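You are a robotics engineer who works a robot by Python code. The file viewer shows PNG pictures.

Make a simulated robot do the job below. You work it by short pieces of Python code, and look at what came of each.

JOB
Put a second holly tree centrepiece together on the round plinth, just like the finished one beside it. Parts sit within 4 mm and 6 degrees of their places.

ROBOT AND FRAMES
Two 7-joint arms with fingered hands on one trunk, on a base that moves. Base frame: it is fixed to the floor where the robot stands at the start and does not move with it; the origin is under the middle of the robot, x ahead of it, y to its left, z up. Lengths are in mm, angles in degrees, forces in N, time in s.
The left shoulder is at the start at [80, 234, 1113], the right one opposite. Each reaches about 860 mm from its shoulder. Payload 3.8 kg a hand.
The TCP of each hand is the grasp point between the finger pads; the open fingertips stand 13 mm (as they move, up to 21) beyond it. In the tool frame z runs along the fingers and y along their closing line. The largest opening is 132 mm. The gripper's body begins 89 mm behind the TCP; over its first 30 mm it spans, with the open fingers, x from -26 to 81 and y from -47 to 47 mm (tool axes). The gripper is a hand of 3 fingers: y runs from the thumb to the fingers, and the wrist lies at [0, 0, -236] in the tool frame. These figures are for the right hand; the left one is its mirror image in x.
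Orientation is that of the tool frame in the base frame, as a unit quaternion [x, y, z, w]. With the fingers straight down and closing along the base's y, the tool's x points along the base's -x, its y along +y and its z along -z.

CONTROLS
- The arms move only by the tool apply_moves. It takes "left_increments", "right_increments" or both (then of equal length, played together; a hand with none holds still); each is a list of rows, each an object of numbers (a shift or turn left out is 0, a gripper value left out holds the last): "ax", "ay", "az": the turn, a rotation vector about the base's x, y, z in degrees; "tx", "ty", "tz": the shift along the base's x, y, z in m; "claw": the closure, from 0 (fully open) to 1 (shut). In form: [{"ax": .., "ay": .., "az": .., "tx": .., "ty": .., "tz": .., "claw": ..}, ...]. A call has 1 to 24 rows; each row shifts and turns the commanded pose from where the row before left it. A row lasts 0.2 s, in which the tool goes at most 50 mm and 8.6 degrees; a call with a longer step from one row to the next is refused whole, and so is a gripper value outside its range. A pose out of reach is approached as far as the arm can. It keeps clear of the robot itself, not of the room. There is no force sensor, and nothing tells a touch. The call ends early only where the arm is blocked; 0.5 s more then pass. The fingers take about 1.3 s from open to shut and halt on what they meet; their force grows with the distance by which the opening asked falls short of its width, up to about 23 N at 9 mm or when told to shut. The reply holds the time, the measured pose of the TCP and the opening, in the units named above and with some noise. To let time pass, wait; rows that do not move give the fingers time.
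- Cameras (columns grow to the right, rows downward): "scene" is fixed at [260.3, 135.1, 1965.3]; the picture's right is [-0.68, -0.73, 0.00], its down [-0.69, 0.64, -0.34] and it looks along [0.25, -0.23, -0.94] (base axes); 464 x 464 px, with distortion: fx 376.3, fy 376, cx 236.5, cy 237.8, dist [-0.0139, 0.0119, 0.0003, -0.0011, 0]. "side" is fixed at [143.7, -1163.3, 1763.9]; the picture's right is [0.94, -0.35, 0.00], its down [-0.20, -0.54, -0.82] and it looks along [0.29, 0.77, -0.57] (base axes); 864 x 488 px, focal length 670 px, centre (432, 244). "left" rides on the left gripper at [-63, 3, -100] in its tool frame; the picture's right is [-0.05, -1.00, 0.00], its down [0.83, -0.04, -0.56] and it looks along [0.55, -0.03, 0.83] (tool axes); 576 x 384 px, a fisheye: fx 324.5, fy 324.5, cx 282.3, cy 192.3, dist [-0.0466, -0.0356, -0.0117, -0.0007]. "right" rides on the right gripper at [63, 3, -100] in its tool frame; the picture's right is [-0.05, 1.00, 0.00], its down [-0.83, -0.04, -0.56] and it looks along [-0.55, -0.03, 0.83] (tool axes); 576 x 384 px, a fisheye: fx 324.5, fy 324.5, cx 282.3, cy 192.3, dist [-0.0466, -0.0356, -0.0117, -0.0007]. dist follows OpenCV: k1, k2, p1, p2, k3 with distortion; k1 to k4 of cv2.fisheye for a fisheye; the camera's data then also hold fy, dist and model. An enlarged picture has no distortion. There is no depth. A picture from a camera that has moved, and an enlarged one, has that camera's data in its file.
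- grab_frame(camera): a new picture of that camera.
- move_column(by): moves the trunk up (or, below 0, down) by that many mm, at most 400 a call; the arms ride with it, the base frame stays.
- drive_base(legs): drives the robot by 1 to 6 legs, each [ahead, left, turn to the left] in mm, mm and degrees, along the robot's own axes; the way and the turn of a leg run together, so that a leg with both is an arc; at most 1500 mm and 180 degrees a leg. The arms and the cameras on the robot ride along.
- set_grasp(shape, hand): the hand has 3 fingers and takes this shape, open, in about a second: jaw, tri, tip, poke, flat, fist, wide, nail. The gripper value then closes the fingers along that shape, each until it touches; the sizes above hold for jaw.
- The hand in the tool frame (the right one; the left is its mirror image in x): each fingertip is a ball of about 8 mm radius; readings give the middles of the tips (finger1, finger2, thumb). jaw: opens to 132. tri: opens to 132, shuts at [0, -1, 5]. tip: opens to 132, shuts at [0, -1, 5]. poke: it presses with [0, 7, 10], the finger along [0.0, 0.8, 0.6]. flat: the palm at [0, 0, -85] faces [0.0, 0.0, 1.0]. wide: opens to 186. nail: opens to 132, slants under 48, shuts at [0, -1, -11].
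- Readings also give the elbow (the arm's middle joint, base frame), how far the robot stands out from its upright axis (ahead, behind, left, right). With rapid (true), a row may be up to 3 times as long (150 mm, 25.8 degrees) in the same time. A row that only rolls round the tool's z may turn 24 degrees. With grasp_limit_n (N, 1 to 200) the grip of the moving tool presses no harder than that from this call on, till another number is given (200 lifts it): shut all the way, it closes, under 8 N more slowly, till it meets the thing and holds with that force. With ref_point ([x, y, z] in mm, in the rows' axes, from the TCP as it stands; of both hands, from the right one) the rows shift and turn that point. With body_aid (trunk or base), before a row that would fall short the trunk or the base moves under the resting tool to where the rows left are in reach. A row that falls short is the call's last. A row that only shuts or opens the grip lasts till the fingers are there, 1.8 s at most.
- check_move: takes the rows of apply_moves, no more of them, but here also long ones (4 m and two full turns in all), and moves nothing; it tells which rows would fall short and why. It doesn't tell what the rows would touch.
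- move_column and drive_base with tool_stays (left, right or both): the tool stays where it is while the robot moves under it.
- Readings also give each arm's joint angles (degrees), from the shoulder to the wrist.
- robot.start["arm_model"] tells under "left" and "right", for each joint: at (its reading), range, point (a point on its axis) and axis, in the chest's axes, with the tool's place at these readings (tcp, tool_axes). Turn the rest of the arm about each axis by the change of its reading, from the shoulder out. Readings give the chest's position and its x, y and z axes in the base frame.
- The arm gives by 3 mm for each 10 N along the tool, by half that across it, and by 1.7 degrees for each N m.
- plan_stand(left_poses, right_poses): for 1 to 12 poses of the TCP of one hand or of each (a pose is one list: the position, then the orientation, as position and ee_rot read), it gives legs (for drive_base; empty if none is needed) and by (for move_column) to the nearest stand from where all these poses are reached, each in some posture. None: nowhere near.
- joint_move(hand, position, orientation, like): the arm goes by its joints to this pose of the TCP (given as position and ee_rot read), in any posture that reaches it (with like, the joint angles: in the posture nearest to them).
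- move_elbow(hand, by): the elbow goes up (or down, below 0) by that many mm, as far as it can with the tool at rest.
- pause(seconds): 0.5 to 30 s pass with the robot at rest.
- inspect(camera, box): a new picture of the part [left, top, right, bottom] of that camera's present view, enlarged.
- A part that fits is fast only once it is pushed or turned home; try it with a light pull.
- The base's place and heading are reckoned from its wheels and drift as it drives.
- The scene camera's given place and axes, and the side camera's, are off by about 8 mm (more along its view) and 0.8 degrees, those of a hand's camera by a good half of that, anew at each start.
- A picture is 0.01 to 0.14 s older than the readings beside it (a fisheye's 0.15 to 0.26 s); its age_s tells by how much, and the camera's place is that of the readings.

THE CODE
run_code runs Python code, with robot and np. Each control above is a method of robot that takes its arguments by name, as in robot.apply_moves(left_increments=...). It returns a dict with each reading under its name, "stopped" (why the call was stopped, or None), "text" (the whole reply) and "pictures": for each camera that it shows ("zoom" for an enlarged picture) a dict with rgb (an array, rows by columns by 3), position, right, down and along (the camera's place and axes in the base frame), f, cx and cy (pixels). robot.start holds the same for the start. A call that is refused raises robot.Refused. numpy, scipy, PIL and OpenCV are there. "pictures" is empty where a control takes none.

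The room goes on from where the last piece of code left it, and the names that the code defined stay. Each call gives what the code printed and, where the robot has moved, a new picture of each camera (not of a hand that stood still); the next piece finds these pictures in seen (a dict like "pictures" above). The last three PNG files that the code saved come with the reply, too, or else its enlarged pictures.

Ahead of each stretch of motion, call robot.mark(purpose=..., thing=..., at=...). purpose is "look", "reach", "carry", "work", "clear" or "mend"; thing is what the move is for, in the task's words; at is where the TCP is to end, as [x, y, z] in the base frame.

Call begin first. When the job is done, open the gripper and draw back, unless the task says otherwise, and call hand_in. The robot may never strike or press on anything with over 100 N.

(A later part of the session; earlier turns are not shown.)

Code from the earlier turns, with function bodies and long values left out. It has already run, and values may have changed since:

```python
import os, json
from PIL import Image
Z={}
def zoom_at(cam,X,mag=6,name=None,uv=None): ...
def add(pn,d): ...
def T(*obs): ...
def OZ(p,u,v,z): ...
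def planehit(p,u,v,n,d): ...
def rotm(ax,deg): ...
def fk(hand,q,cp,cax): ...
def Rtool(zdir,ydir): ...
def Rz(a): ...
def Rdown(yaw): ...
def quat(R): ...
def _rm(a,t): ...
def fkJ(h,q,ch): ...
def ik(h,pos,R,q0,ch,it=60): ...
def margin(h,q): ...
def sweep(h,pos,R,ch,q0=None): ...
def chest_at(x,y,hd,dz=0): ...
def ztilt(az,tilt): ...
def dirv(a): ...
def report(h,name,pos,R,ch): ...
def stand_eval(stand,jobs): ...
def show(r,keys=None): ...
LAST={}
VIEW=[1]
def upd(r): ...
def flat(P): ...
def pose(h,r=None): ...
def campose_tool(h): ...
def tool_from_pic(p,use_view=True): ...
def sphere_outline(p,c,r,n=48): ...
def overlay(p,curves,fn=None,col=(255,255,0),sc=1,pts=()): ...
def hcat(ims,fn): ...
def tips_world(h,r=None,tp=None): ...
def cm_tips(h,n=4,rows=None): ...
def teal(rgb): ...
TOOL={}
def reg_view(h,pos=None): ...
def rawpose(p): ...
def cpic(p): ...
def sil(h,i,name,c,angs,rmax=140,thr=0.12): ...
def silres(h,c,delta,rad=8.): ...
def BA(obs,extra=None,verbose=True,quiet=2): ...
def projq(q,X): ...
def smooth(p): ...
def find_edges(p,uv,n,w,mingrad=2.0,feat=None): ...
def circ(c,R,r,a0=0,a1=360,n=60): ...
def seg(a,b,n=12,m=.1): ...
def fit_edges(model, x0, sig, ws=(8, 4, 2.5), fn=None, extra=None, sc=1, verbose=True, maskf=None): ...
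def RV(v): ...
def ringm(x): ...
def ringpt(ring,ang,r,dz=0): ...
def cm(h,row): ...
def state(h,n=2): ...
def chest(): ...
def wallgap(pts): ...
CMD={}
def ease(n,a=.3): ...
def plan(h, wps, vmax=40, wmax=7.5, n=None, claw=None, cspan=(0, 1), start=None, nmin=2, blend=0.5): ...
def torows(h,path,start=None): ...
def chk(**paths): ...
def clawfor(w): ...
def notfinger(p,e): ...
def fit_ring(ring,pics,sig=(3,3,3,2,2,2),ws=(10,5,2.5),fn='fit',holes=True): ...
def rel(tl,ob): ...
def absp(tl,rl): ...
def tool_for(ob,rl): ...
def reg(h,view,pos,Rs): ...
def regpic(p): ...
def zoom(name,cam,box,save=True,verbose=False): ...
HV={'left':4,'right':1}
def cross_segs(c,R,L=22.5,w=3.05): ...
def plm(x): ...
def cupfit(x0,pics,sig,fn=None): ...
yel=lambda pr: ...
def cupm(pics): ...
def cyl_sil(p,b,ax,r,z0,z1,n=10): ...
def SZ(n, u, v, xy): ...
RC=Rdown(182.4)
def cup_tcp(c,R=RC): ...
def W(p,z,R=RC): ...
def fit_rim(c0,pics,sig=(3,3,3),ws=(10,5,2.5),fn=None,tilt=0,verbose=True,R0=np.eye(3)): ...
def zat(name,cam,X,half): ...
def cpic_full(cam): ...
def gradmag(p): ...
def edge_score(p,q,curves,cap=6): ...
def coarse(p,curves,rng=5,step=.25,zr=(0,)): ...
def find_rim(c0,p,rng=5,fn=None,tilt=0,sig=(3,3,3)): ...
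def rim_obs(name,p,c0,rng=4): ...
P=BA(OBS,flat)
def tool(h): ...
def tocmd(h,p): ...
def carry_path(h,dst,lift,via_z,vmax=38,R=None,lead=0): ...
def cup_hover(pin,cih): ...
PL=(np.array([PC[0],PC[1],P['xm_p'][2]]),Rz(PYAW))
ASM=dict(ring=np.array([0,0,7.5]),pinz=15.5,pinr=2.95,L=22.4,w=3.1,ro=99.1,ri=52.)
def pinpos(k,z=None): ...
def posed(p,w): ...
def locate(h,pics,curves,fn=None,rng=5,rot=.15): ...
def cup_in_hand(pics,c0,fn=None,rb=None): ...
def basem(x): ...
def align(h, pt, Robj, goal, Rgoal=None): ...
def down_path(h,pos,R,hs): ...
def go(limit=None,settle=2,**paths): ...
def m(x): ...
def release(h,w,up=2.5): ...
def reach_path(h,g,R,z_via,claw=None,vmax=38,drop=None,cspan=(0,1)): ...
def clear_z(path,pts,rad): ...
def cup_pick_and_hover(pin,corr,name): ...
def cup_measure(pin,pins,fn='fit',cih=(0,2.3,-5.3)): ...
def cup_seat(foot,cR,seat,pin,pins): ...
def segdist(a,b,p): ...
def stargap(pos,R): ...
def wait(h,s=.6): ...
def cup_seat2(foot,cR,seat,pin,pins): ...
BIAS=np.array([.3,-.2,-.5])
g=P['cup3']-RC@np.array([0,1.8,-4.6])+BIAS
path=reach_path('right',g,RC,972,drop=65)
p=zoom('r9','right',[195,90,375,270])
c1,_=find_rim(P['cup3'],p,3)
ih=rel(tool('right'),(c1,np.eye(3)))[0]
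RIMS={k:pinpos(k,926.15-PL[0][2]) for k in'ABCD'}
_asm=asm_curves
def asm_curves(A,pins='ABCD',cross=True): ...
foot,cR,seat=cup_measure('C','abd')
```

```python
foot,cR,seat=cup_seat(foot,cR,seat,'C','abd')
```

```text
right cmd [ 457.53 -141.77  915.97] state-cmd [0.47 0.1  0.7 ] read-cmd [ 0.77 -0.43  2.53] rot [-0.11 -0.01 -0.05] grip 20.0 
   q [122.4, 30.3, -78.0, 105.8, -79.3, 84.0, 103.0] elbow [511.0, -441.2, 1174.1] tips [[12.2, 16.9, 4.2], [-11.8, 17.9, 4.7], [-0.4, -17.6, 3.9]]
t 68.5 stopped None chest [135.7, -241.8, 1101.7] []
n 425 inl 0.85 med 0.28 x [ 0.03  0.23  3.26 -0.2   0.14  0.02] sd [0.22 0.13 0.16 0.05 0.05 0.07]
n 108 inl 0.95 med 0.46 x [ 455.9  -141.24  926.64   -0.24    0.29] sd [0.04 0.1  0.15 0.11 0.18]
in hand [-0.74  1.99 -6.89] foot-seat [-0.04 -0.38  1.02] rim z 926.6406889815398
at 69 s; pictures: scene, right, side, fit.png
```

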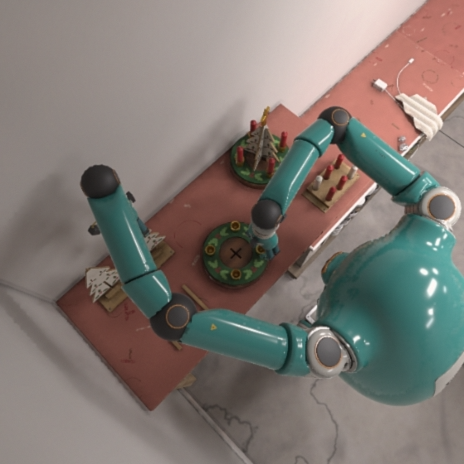

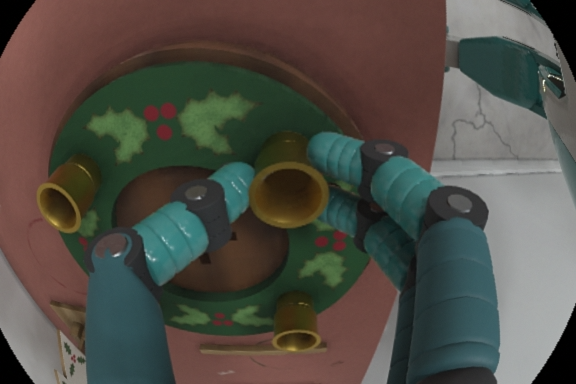

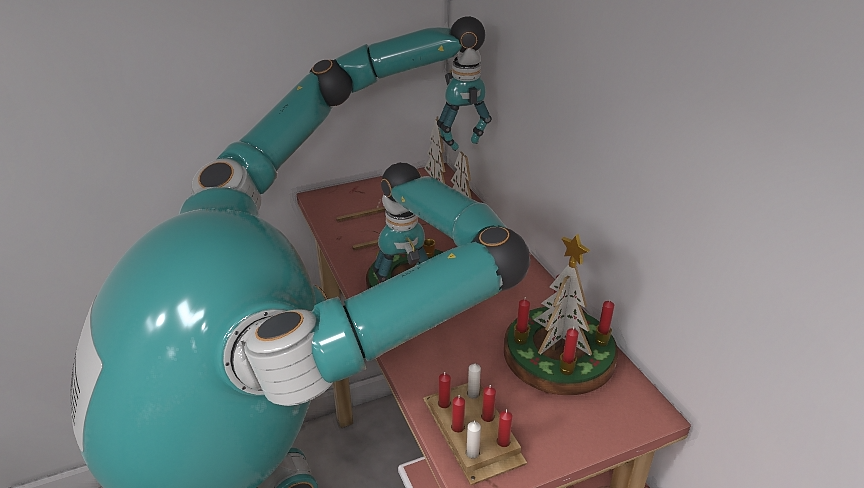

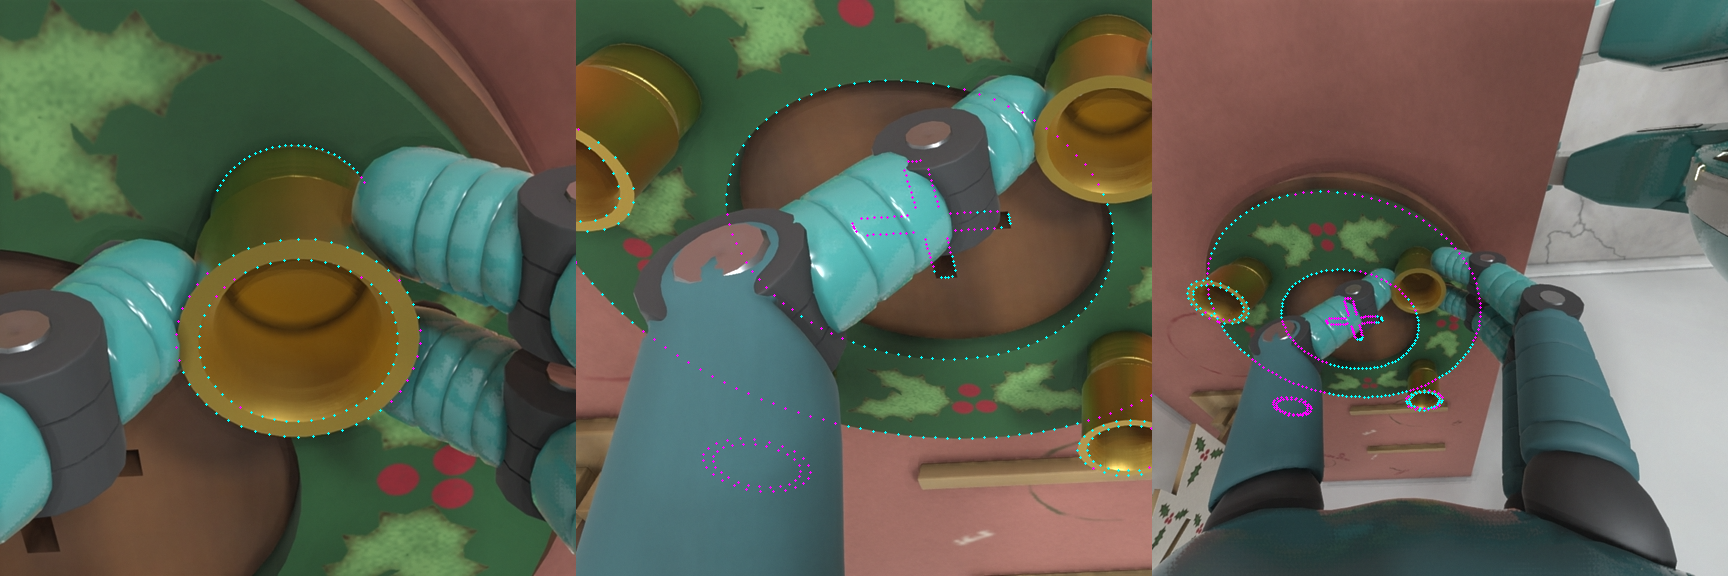

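```python
RK=Rdown(227.4)
def m(x):
    o=[]
    for k in['R1','R2','R5','R6']:
        b=P[k]-[0,0,x[0]]
        for n in['s_candles','r1_cand','r_cand','s_cup6']:
            p=Z[n]; v=cpic(p)['position']-b; a=np.degrees(np.arctan2(v[1],v[0]))
            o.append((p,*circ(b,np.eye(3),x[1],a+115,a+245,14)))
    return o
xs=fit_edges(m,[12,9.8],[2,.2],ws=(6,3,2),fn='fit',maskf=notfinger)
def cand_tcp(k): return np.r_[P[k][:2],941.0]-RK@np.array([0,2.1,0])+[.3,0,0]
seq=[(CMD['right'][0]+[0,0,50],RC,None)]
for k,pin in[('R1','D'),('R2','B'),('R5','A'),('R6','C')]:
    g=cand_tcp(k); d=pinpos(pin); seq+=[W(g,1030,RK),W(g,941,RK),W(g,1040,RK),W(d,1030,RK),W(d,979,RK)]
chk(right=seq)
g=cand_tcp('R1')
robot.mark(purpose='clear',thing='fourth candle cup',at=[457,-142,960])
r=go(right=release('right',40),settle=0)
path=reach_path('right',g,RK,1000,drop=80); print(' '.join(str(p_.round(0)) for p_,_,_ in path)); chk(right=path);
```

```text
n 160 inl 0.89 med 0.2 x [13.58  9.77] sd [0.16 0.07]
Traceback (most recent call last):
  File "code67", line 16, in <module>
    chk(right=seq)
    ~~~^^^^^^^^^^^
  File "code29", line 49, in chk
    r=robot.check_move(**{h+'_increments':torows(h,p) for h,p in paths.items()}); print([len(p) for p in paths.values()],r['text'].split('\n')[0][:400]); return r
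Refused: row 20 goes too far
at 69 s; pictures: scene, side
```

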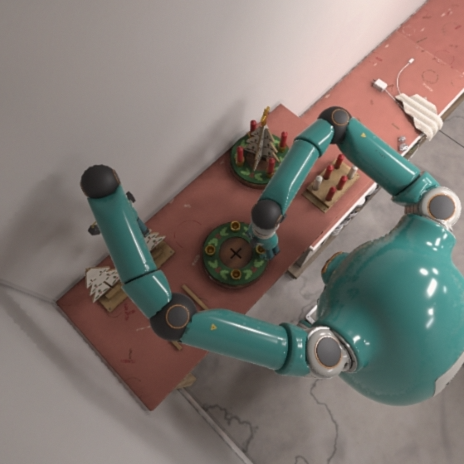

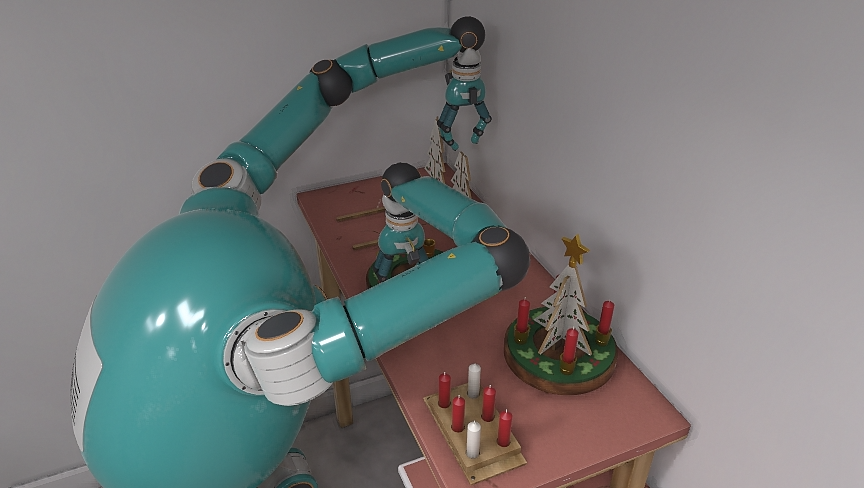

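```python
def cand_tcp(k): return np.r_[P[k][:2],939.5]-RK@np.array([0,2.1,0])+[.3,0,0]
for pairs in([('R1','D'),('R2','B')],[('R5','A'),('R6','C')]):
    seq=[(CMD['right'][0]+[0,0,50],RC,None)]
    for k,pin in pairs:
        g=cand_tcp(k); d=pinpos(pin); seq+=[W(g,1030,RK),W(g,939.5,RK),W(g,1040,RK),W(d,1030,RK),W(d,979,RK)]
    chk(right=seq)
g=cand_tcp('R1')
path=reach_path('right',g,RK,1000,drop=85); print(' '.join(str(p_.round(0)) for p_,_,_ in path)); chk(right=path);
```

```text
[11] every row is in reach
[11] every row is in reach
[ 458. -142.  928.] [ 458. -142.  955.] [ 457. -152.  990.] [ 454. -186. 1004.] [ 452. -223. 1007.] [ 449. -261. 1010.] [ 447. -298. 1013.] [ 444. -336. 1017.] [ 441. -373. 1020.] [ 439. -411. 1020.] [ 437. -428.  991.] [ 437. -428.  964.] [ 437. -428.  952.] [ 437. -428.  944.] [ 437. -428.  940.]
[15] every row is in reach
at 69 s; pictures: scene, side
```

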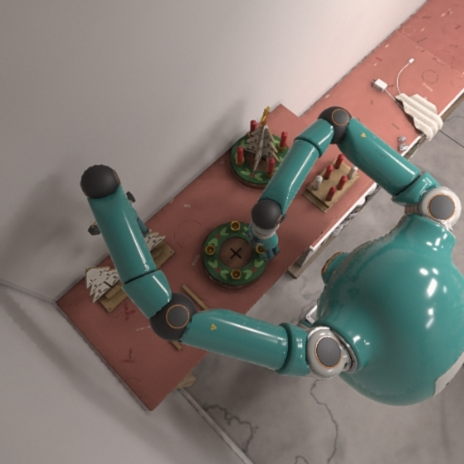

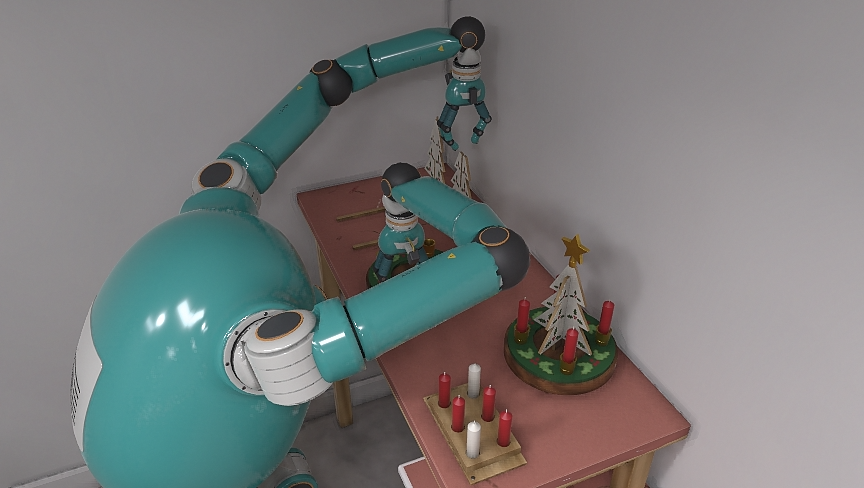

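```python
robot.mark(purpose='clear',thing='fourth candle cup',at=[457,-142,960])
r=go(right=release('right',42),settle=0)
robot.mark(purpose='reach',thing='first red candle',at=g.round(1).tolist())
path=reach_path('right',g,RK,990,drop=75,claw=clawfor(36),cspan=(.3,.6),vmax=36)
r=go(right=path,settle=2)
CR=9.8; CSH=13.6
def cand_curves(p,T,R,L=None,sil=((-11,-1),(-52,-24))):
    # T: centre of the shoulder circle
    v=R.T@(cpic(p)['position']-T); a=np.degrees(np.arctan2(v[1],v[0])); o=[(p,*circ(T,R,CR,a+110,a+250,20))]
    for z0,z1 in sil: o+=cyl_sil(p,T,R[:,2],CR,z0,z1,n=int((z1-z0)/1.5))
    if L: o.append((p,*circ(T-R[:,2]*L,R,CR,a-65,a+65,24)))
    return o
def fit_cand(pics,T0,L=None,fn='fit',rng=3,tilt=2,sil=((-11,-1),(-52,-24)),sz=.5,freeL=False):
    d=coarse(pics[0],[c[1:] for c in cand_curves(pics[0],T0,np.eye(3),L,sil)],rng)
    def m(x): return [c for p in pics for c in cand_curves(p,x[:3],RV([x[3],x[4],0]),x[5] if L else None,sil)]
    x=fit_edges(m,np.r_[T0+d,0,0,L or 0],[2,2,sz,tilt,tilt,3 if freeL else .01],ws=(12,6,3,2),fn=fn,maskf=notfinger)
    return x[:3],RV([x[3],x[4],0]),x[5]
p=zoom('k1','right',[195,70,375,250]); T_,R_,_=fit_cand([p],P['R1']-[0,0,CSH]); ih=rel(tool('right'),(T_,R_))[0]; print(ih)
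zoom('t9','scene',[197,215,274,292]);
```

```text
right cmd [ 457.53 -141.77  918.47] state-cmd [0.47 0.1  0.45] read-cmd [ 0.77 -0.43 -0.07] rot [-0.28 -0.02 -0.05] grip 41.0 
   q [122.5, 30.3, -78.0, 105.8, -79.2, 84.0, 103.0] elbow [514.7, -438.2, 1174.8] tips [[11.8, 27.9, 4.7], [-12.3, 28.9, 5.2], [0.1, -29.6, 3.9]]
t 69.9 stopped None chest [135.9, -241.7, 1101.7] []
right cmd [ 437.49 -428.26  939.5 ] state-cmd [0.68 0.59 0.58] read-cmd [ 1.71  0.16 -0.5 ] rot [-0.02  0.26 -0.32] grip 35.8 
   q [103.6, 85.6, -60.5, 142.6, -73.1, 89.6, 39.2] elbow [392.3, -723.3, 1169.7] tips [[11.9, 25.5, 4.6], [-12.1, 26.1, 5.7], [-0.3, -27.3, 4.5]]
t 73.3 stopped None chest [136.1, -240.7, 1099.2] []
n 67 inl 0.87 med 0.29 x [ 435.87 -429.42  947.79   -0.48   -0.54    0.  ] sd [0.36 0.29 0.49 0.47 0.56 0.01]
[-0.51  2.87 -7.7 ]
at 73 s; pictures: scene, right, side, k1.png, fit.png, t9.png
```

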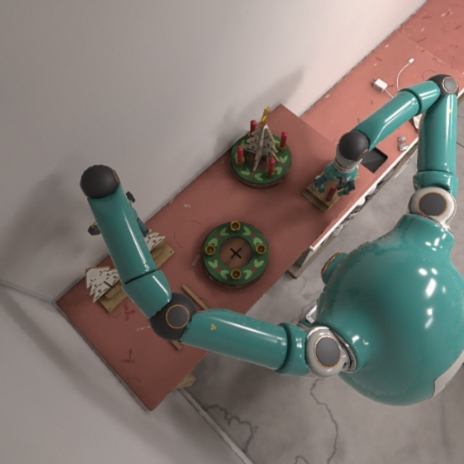

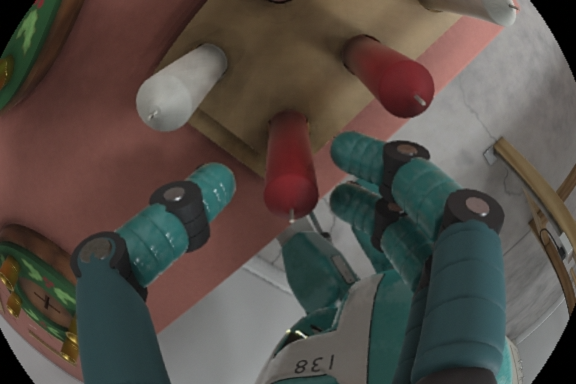

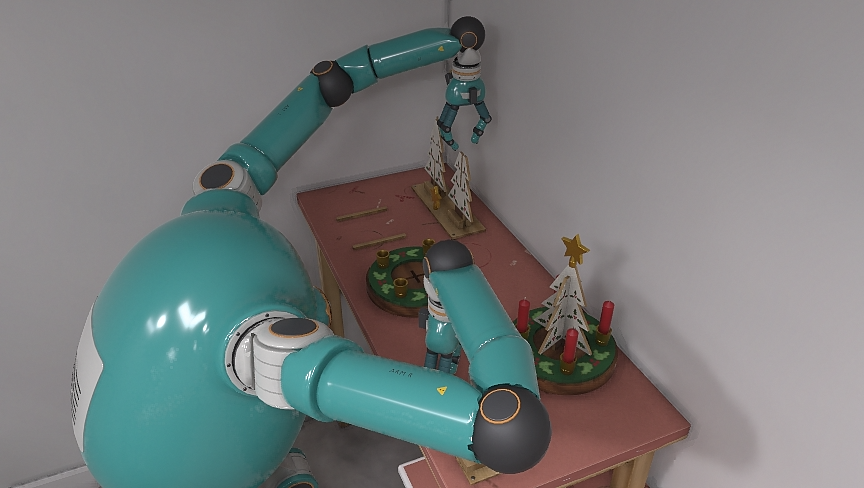

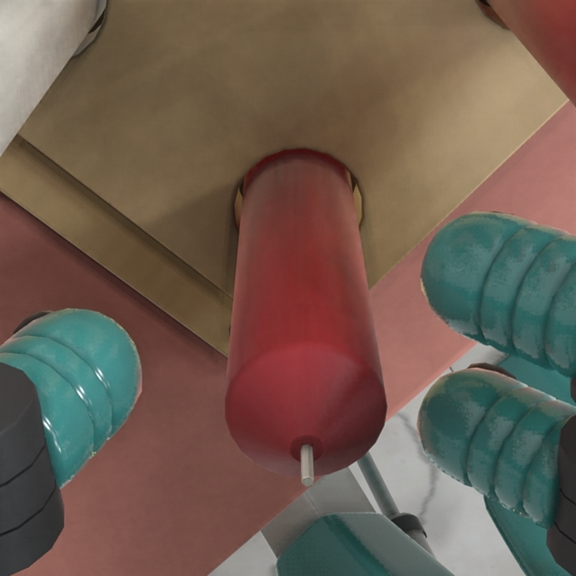

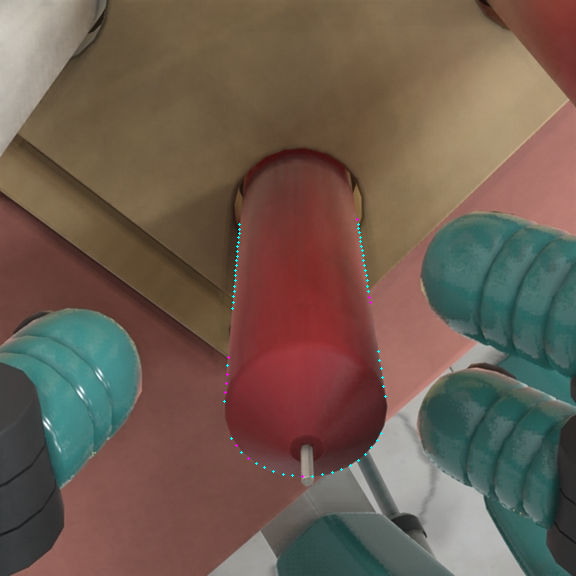

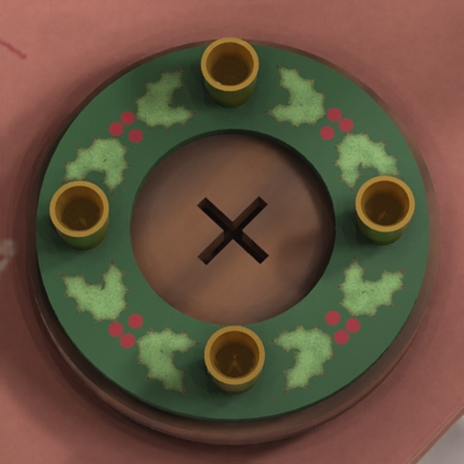

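```python
CR=9.9
for k in'ABCD':
    c_,_=fit_rim(RIMS[k],[Z['t9']],sig=(1,1,.01),ws=(2.5,2),verbose=False); print(k,c_-RIMS[k])
def cand_pick_and_hover(pin,corr,name,zc=1018):
    g=CMD['right'][0]+corr
    go(right=[(g,RK,None),(g,RK,1.0)],limit=12,settle=0)
    assert 8<LAST['right_grip_width']<21
    hv=np.r_[RIMS[pin][:2],1009]-RK@np.array([0,2.3,0])
    robot.mark(purpose='carry',thing=name,at=(hv-[0,0,30]).round(1).tolist())
    path=[(g+[0,0,z],RK,None) for z in(6,18)]
    path+=plan('right',[(np.r_[g[:2],zc+22],RK),(np.r_[hv[:2],zc+10],RK),(hv,RK)],vmax=34,start=(path[-1][0],RK))
    print(' '.join(str(p_.round(0)) for p_,_,_ in path)); r=chk(right=path); assert 'every row' in r['text']
    go(right=path,settle=3)
cand_pick_and_hover('D',RK@np.array([-.5,.6,0]),'first red candle')
a=zoom('k2','right',[195,70,375,250]); b=zoom('k2_pl','right',[60,0,520,384]); 
tp=absp(tool('right'),(np.array([0,2.2,30]),np.eye(3)))[0]
for cam in['side','scene']: p=zoom_at(cam,tp,name='k2_'+cam)
```

```text
A [-0.39 -0.06 -0.  ]
B [-0.35 -0.27 -0.  ]
C [-0.22  0.11 -0.  ]
D [-0.17 -0.12 -0.  ]
right cmd [ 436.72 -428.36  939.5 ] state-cmd [0.28 0.36 0.42] read-cmd [ 1.48 -0.04 -1.2 ] rot [-0.02  0.26 -0.32] grip 13.5 
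   q [103.6, 85.8, -60.4, 142.8, -73.0, 89.5, 39.2] elbow [390.3, -724.1, 1169.1] tips [[12.2, 13.9, 5.4], [-11.9, 15.8, 4.5], [-0.1, -15.6, 4.4]]
t 75.0 stopped None chest [136.2, -240.8, 1099.2] []
[ 437. -428.  946.] [ 437. -428.  958.] [ 437. -428.  968.] [ 437. -428.  993.] [ 437. -421. 1025.] [ 438. -392. 1039.] [ 440. -358. 1038.] [ 441. -324. 1037.] [ 442. -290. 1036.] [ 444. -256. 1035.] [ 445. -222. 1034.] [ 446. -189. 1033.] [ 448. -155. 1032.] [ 449. -121. 1031.] [ 451.  -87. 1030.] [ 452.  -53. 1029.] [ 453.  -33. 1020.] [ 453.  -33. 1009.]
[18] every row is in reach
right cmd [ 452.79  -33.32 1009.  ] state-cmd [0.71 0.82 0.75] read-cmd [-0.19  0.52  0.6 ] rot [0.04 0.11 0.04] grip 12.4 
   q [134.1, 12.0, -70.6, 76.4, -73.6, 95.0, 51.6] elbow [470.3, -330.0, 1211.1] tips [[12.2, 11.8, 4.2], [-11.9, 13.6, 5.3], [-0.1, -13.5, 4.2]]
t 79.3 stopped None chest [136.5, -241.4, 1100.0] []
at 79 s; pictures: scene, right, side, k2_pl.png, k2_side.png, k2_scene.png
```

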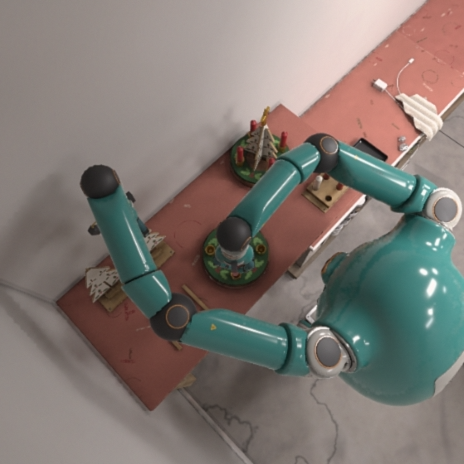

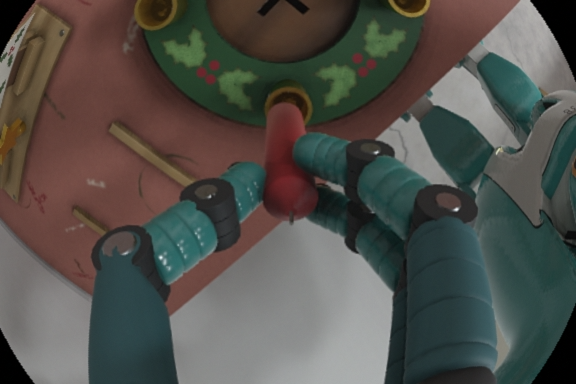

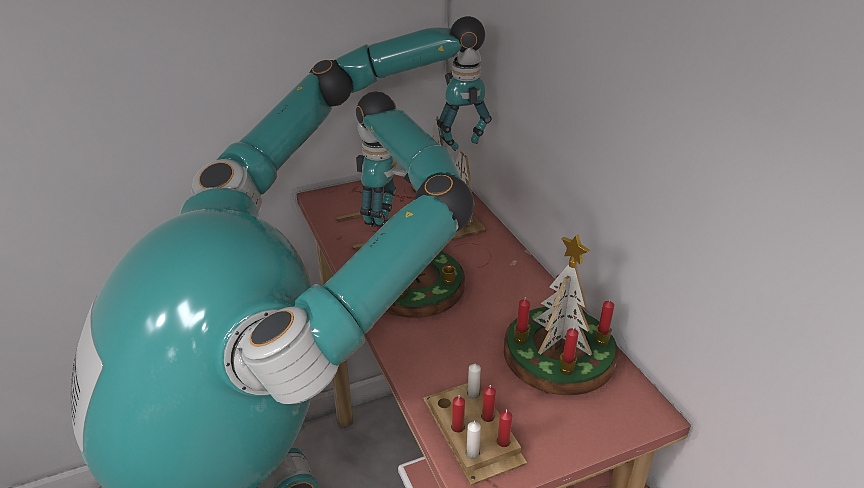

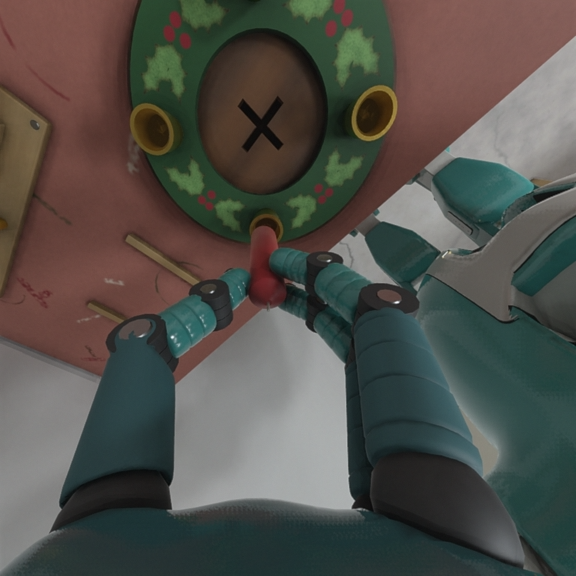

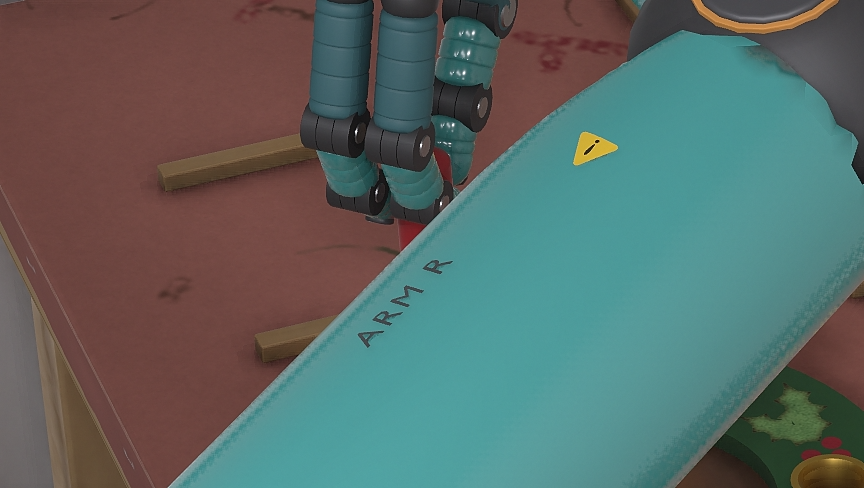

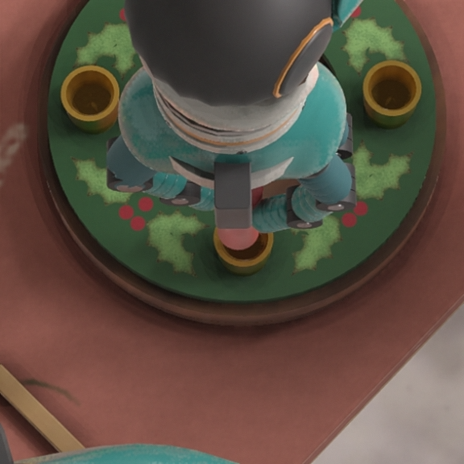

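```python
zat('k2_pl2','right',PL[0]+[0,0,5],120); zat('k2_c','right',RIMS['D'],50)
locate('right',[Z['k2_pl'],Z['k2_c'],Z['k2_pl2']],asm_curves(ASM,'bcd'),fn=None,rng=3)
T0=absp(tool('right'),(np.array([0,2.5,-7.5]),np.eye(3)))[0]
T_,R_,L_=fit_cand([a,Z['k2_c']],T0,L=78.4,freeL=True,tilt=3,sil=((-8,-1),(-75,-36)))
print('foot-rim',T_-R_[:,2]*L_-RIMS['D'],'in hand',rel(tool('right'),(T_,R_))[0])
overlay(Z['k2_scene'],[circ(T_-R_[:,2]*L_,R_,CR)[0]],sc=3).crop((550,550,900,900)).save('ov.png')
```

```text
n 703 inl 0.92 med 0.25 x [-0.37 -0.12  1.41 -0.11 -0.09 -0.  ] sd [0.27 0.27 0.09 0.07 0.07 0.04]
n 147 inl 0.96 med 0.2 x [ 450.64  -33.71 1018.62   -0.02   -2.05   74.8 ] sd [0.22 0.24 0.34 0.23 0.23 0.59]
foot-rim [ 2.07  1.27 17.71] in hand [-1.33  2.46 -7.61]
at 79 s; pictures: fit.png, ov.png
```

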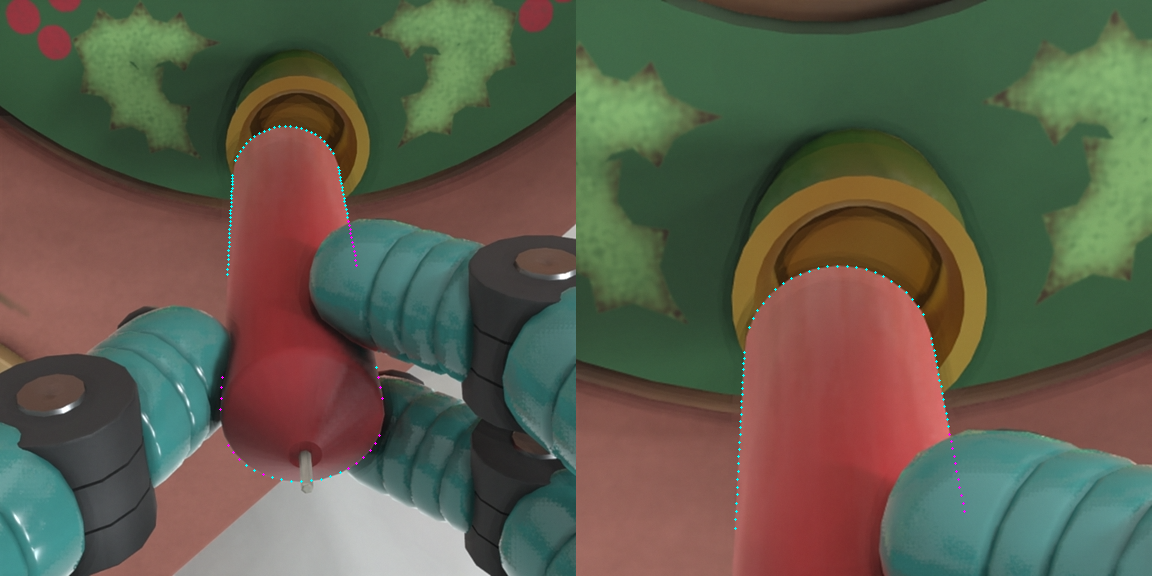

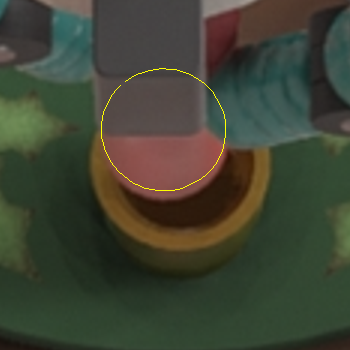

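```python
def m(x):
    global CR
    CR=x[6]; R=RV([x[3],x[4],0]); o=[c for p in[a,Z['k2_c']] for c in cand_curves(p,x[:3],R,x[5],((-8,-1),(-75,-36)))]
    p=Z['k2_scene']; v=cpic(p)['position']-x[:3]; an=np.degrees(np.arctan2(v[1],v[0]))
    return o+[(p,*circ(x[:3]-R[:,2]*x[5],R,CR,an-55,an+55,40),lambda pr:-pr[...,0])]+[(p,*circ(x[:3]-R[:,2]*x[5],R,CR,an+55,an-55,40),lambda pr:-pr[...,0])][:0]
def m2(x):
    o=m(x); p,X,Tn,f=o[-1]; return o[:-1]+[(p,X,Tn)]
x=fit_edges(m2,np.r_[T_,-.5,-1.7,77.5,9.9],[2,2,1,2,2,3,.2],ws=(4,3,2),fn='fit',maskf=notfinger)
CR=x[6]; CL=x[5]; T_=x[:3]; R_=RV([x[3],x[4],0]); foot=T_-R_[:,2]*CL
print('foot-rim',foot-RIMS['D'],'in hand',rel(tool('right'),(T_,R_))[0])
overlay(Z['k2_scene'],[circ(foot,R_,CR)[0]],sc=3).crop((550,550,900,900)).save('ov.png'); os.remove('fit.png')
```

```text
n 162 inl 0.89 med 0.26 x [ 450.65  -33.79 1018.49    0.37   -1.68   78.2     9.98] sd [0.26 0.27 0.42 0.2  0.21 0.49 0.02]
foot-rim [ 1.7   1.72 14.18] in hand [-1.27  2.51 -7.48]
at 79 s; pictures: ov.png
```

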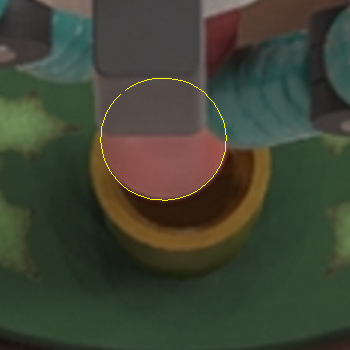

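```python
def cand_measure(pin,feats,cih=(0,2.4,-7.5),L=True):
    a=zoom('k2','right',[195,70,375,250],save=False); b=zoom('k2_pl','right',[60,0,520,384],save=False); c2=zat('k2_pl2','right',PL[0]+[0,0,5],120); c_=zat('k2_c','right',RIMS[pin],50)
    locate('right',[b,c_,c2],asm_curves(ASM,feats),fn='fit2',rng=3)
    T0=absp(tool('right'),(np.array(cih),np.eye(3)))[0]
    T_,R_,_=fit_cand([a,c_],T0,L=CL if L else None,tilt=3,sil=((-8,-1),(-75 if L else -56,-36)),fn='fit1',sz=1)
    hcat([Image.open('fit1.png').crop((0,0,1152,576)),Image.open('fit2.png').crop((0,0,576,576))],'fit'); os.remove('fit1.png'); os.remove('fit2.png')
    foot=T_-R_[:,2]*CL; print('foot-rim',foot-RIMS[pin],'in hand',rel(tool('right'),(T_,R_))[0],'shoulder z',T_[2]); return foot,R_
def cand_seat(foot,R_,pin,feats):
    h0=(foot-RIMS[pin])[2]; pos,R=align('right',foot,R_,RIMS[pin]); ih=rel(tool('right'),(foot+R_[:,2]*CL,R_))[0]
    go(right=down_path('right',pos,R,[h0-4,5,2,-1,-5,-10,-15,-18,-20.2]))
    return cand_measure(pin,feats,cih=ih,L=False)
foot,R_=cand_seat(foot,R_,'D','bcd')
```

```text
right cmd [453.16 -34.59 974.58] state-cmd [0.67 0.93 0.92] read-cmd [ 0.64 -0.41  2.42] rot [ 0.12 -0.11  0.04] grip 12.9 
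   q [130.8, 11.5, -72.5, 77.6, -75.0, 92.8, 51.6] elbow [476.5, -332.1, 1190.3] tips [[11.9, 11.9, 4.1], [-12.2, 13.6, 5.5], [0.3, -14.1, 2.7]]
t 81.6 stopped None chest [136.3, -241.6, 1100.1] []
n 605 inl 0.9 med 0.25 x [ 0.03  0.03  2.18 -0.23 -0.05 -0.02] sd [0.22 0.24 0.08 0.07 0.07 0.04]
n 48 inl 0.94 med 0.23 x [451.19 -34.76 985.1   -0.42  -0.58   0.  ] sd [0.33 0.37 0.46 0.41 0.42 0.01]
foot-rim [  0.75  -0.32 -19.25] in hand [-1.64  2.61 -7.56] shoulder z 985.0953875623012
at 82 s; pictures: scene, right, side, fit.png
```

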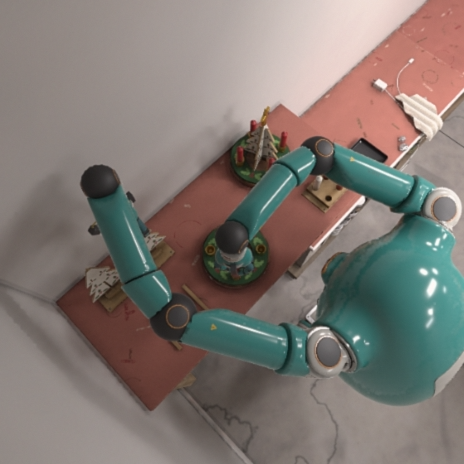

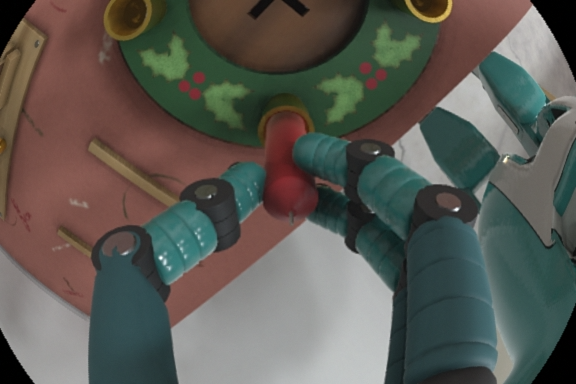

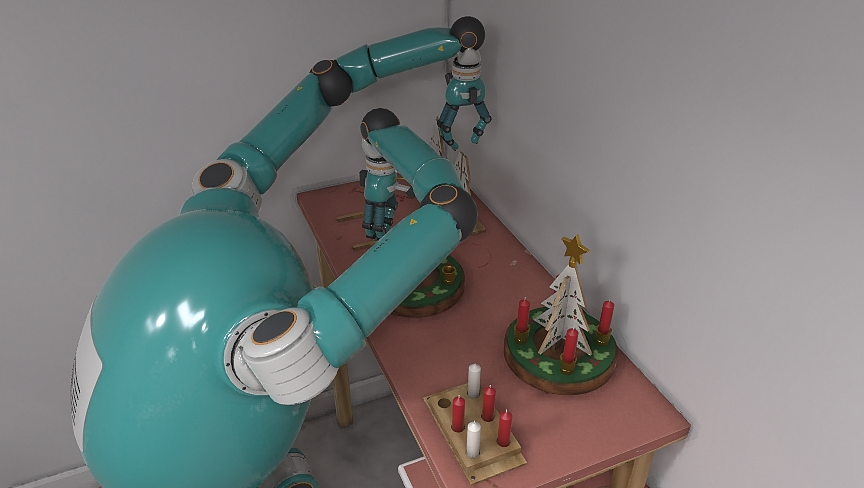

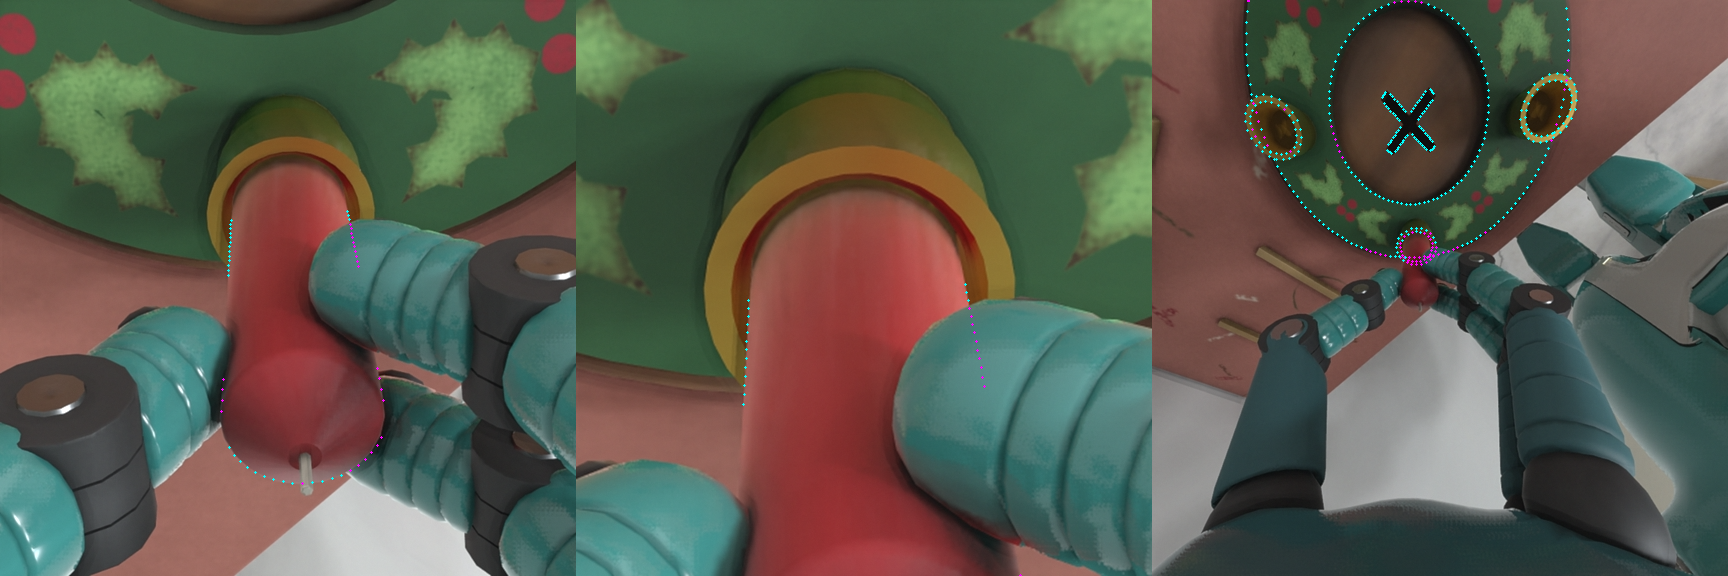

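```python
def cand_next(k,prev,name,zv=1050):
    p0=CMD['right'][0]
    robot.mark(purpose='clear',thing=prev,at=(p0+[0,0,55]).round(1).tolist())
    go(right=release('right',36,up=1.5),settle=0)
    g=np.r_[P[k][:2],939.2]-RK@np.array([.4,2.2,0])+[-.4,-.2,0]
    robot.mark(purpose='reach',thing=name,at=g.round(1).tolist())
    p0,R0=CMD['right']; path=[(p0+[0,0,z],R0,None) for z in(8,24)]
    path+=plan('right',[(np.r_[p0[:2],zv],R0),(np.r_[g[:2],1020],RK),(g+[0,0,14],RK)],vmax=38,start=(path[-1][0],R0))+[(g+[0,0,5],RK,None),(g,RK,None)]
    print(' '.join(str(p_.round(0)) for p_,_,_ in path)); r=chk(right=path); assert 'every row' in r['text']
    go(right=path,settle=2)
    p=zoom('k1','right',[195,70,375,250],save=False); T_,R_,_=fit_cand([p],P[k]-[0,0,CSH]); ih=rel(tool('right'),(T_+R_[:,2]*-12,R_))[0]; print('at the pads',ih); return ih
ih=cand_next('R2','first red candle','second red candle')
```

```text
right cmd [453.16 -34.59 976.08] state-cmd [0.67 0.93 0.84] read-cmd [ 0.34 -0.21  1.32] rot [ 0.12 -0.11  0.04] grip 36.0 
   q [130.9, 11.4, -72.5, 77.5, -74.9, 92.8, 51.6] elbow [475.7, -330.4, 1191.1] tips [[11.4, 26.0, 4.8], [-12.0, 25.7, 5.2], [-0.6, -26.9, 3.8]]
t 82.9 stopped None chest [136.5, -241.5, 1100.0] []
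[453. -35. 984.] [ 453.  -35. 1000.] [ 453.  -35. 1012.] [ 453.  -37. 1037.] [ 452.  -68. 1048.] [ 451. -104. 1045.] [ 450. -140. 1043.] [ 449. -176. 1041.] [ 448. -212. 1038.] [ 446. -249. 1036.] [ 445. -285. 1033.] [ 444. -321. 1031.] [ 443. -357. 1028.] [ 442. -393. 1026.] [ 441. -429. 1024.] [ 440. -464. 1019.] [ 439. -483.  991.] [ 439. -483.  965.] [ 439. -483.  953.] [ 439. -483.  944.] [ 439. -483.  939.]
[21] every row is in reach
right cmd [ 438.99 -483.09  939.2 ] state-cmd [1.18 1.09 1.05] read-cmd [2.11 0.59 0.5 ] rot [-0.02  0.26 -0.11] grip 36.4 
   q [93.9, 98.1, -55.1, 142.8, -72.8, 87.4, 26.1] elbow [328.5, -759.9, 1181.8] tips [[12.3, 26.1, 4.8], [-12.5, 25.8, 4.9], [0.3, -26.8, 3.7]]
t 87.6 stopped None chest [135.5, -241.2, 1104.2] []
n 67 inl 0.99 med 0.2 x [ 438.5  -484.14  945.2    -0.16   -0.13    0.  ] sd [0.2  0.19 0.3  0.33 0.35 0.01]
at the pads [0.29 2.69 7.06]
at 88 s; pictures: scene, right, side, fit.png
```

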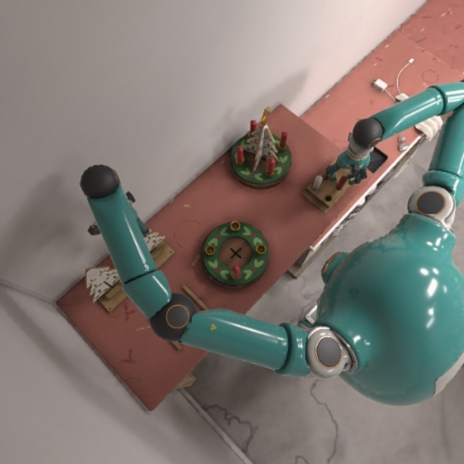

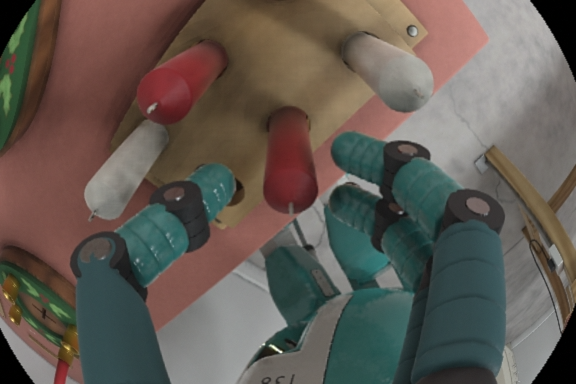

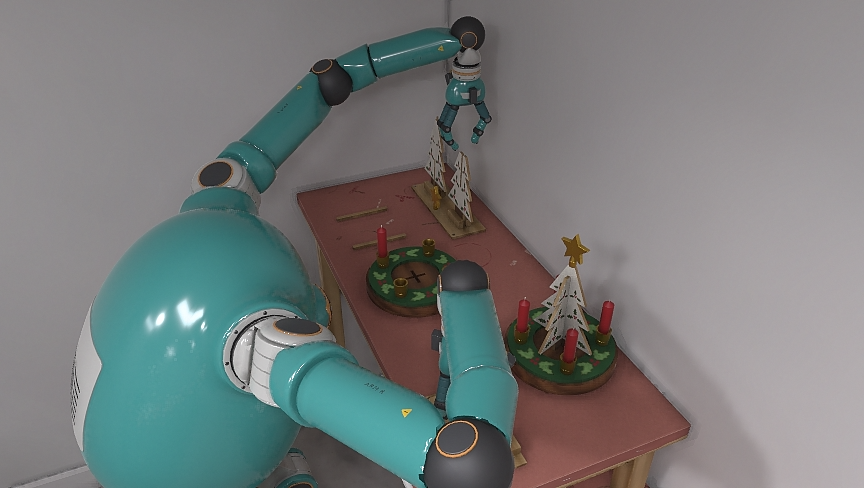

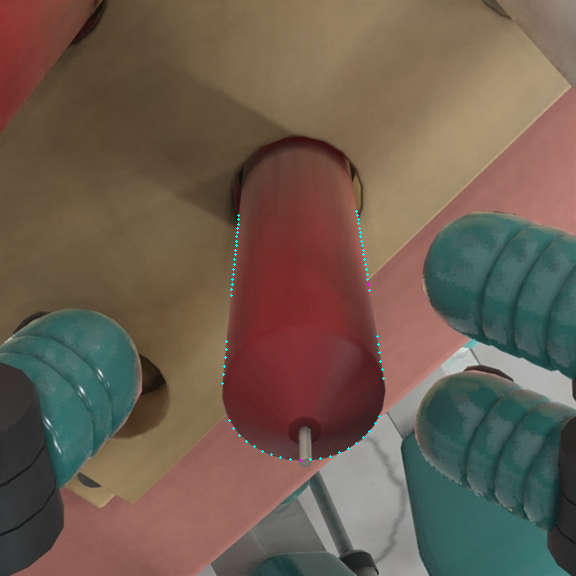

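```python
def resync(h): CMD[h]=(state(h,2)[0],CMD[h][1])
resync('right')
cand_pick_and_hover('B',RK@np.array([-.1,.4,1.8]),'second red candle')
foot,R_=cand_measure('B','abc')
```

```text
right cmd [ 439.74 -482.14  938.33] state-cmd [ 0.09 -0.02  0.01] read-cmd [ 0.86 -0.56 -1.43] rot [-0.07  0.15 -0.11] grip 13.2 
   q [93.7, 98.0, -55.2, 142.9, -73.1, 87.2, 26.1] elbow [328.5, -759.9, 1181.8] tips [[12.1, 16.5, 4.9], [-11.8, 12.7, 4.9], [-0.2, -13.0, 3.8]]
t 89.3 stopped None chest [135.6, -241.2, 1104.1] []
[ 440. -482.  944.] [ 440. -482.  956.] [ 440. -482.  967.] [ 440. -482.  990.] [ 441. -478. 1022.] [ 448. -452. 1038.] [ 456. -421. 1038.] [ 464. -390. 1038.] [ 472. -359. 1037.] [ 480. -327. 1036.] [ 489. -296. 1035.] [ 497. -265. 1034.] [ 505. -234. 1033.] [ 513. -202. 1033.] [ 521. -171. 1032.] [ 530. -140. 1031.] [ 538. -109. 1030.] [ 546.  -78. 1029.] [ 554.  -46. 1028.] [ 559.  -29. 1019.] [ 559.  -29. 1009.]
[21] every row is in reach
right cmd [ 558.76  -28.78 1009.  ] state-cmd [-0.1  -0.56  0.33] read-cmd [0.84 0.58 0.7 ] rot [ 0.04  0.11 -0.11] grip 11.6 
   q [131.8, 7.2, -70.8, 50.5, -79.4, 98.7, 29.6] elbow [462.4, -307.4, 1196.0] tips [[12.1, 16.3, 4.8], [-12.5, 11.8, 4.9], [-0.2, -13.2, 3.8]]
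t 94.2 stopped None chest [135.5, -241.1, 1104.4] []
n 808 inl 0.93 med 0.27 x [ 0.71  0.1   0.58 -0.09 -0.01  0.03] sd [0.15 0.25 0.11 0.06 0.04 0.03]
n 154 inl 0.76 med 0.59 x [ 556.62  -31.73 1011.45   -0.57   -2.95   78.2 ] sd [0.19 0.18 0.32 0.13 0.13 0.01]
foot-rim [ 3.44 -2.05  7.21] in hand [-0.45  3.58 -1.61] shoulder z 1011.4523502275558
at 94 s; pictures: scene, right, side, fit.png
```

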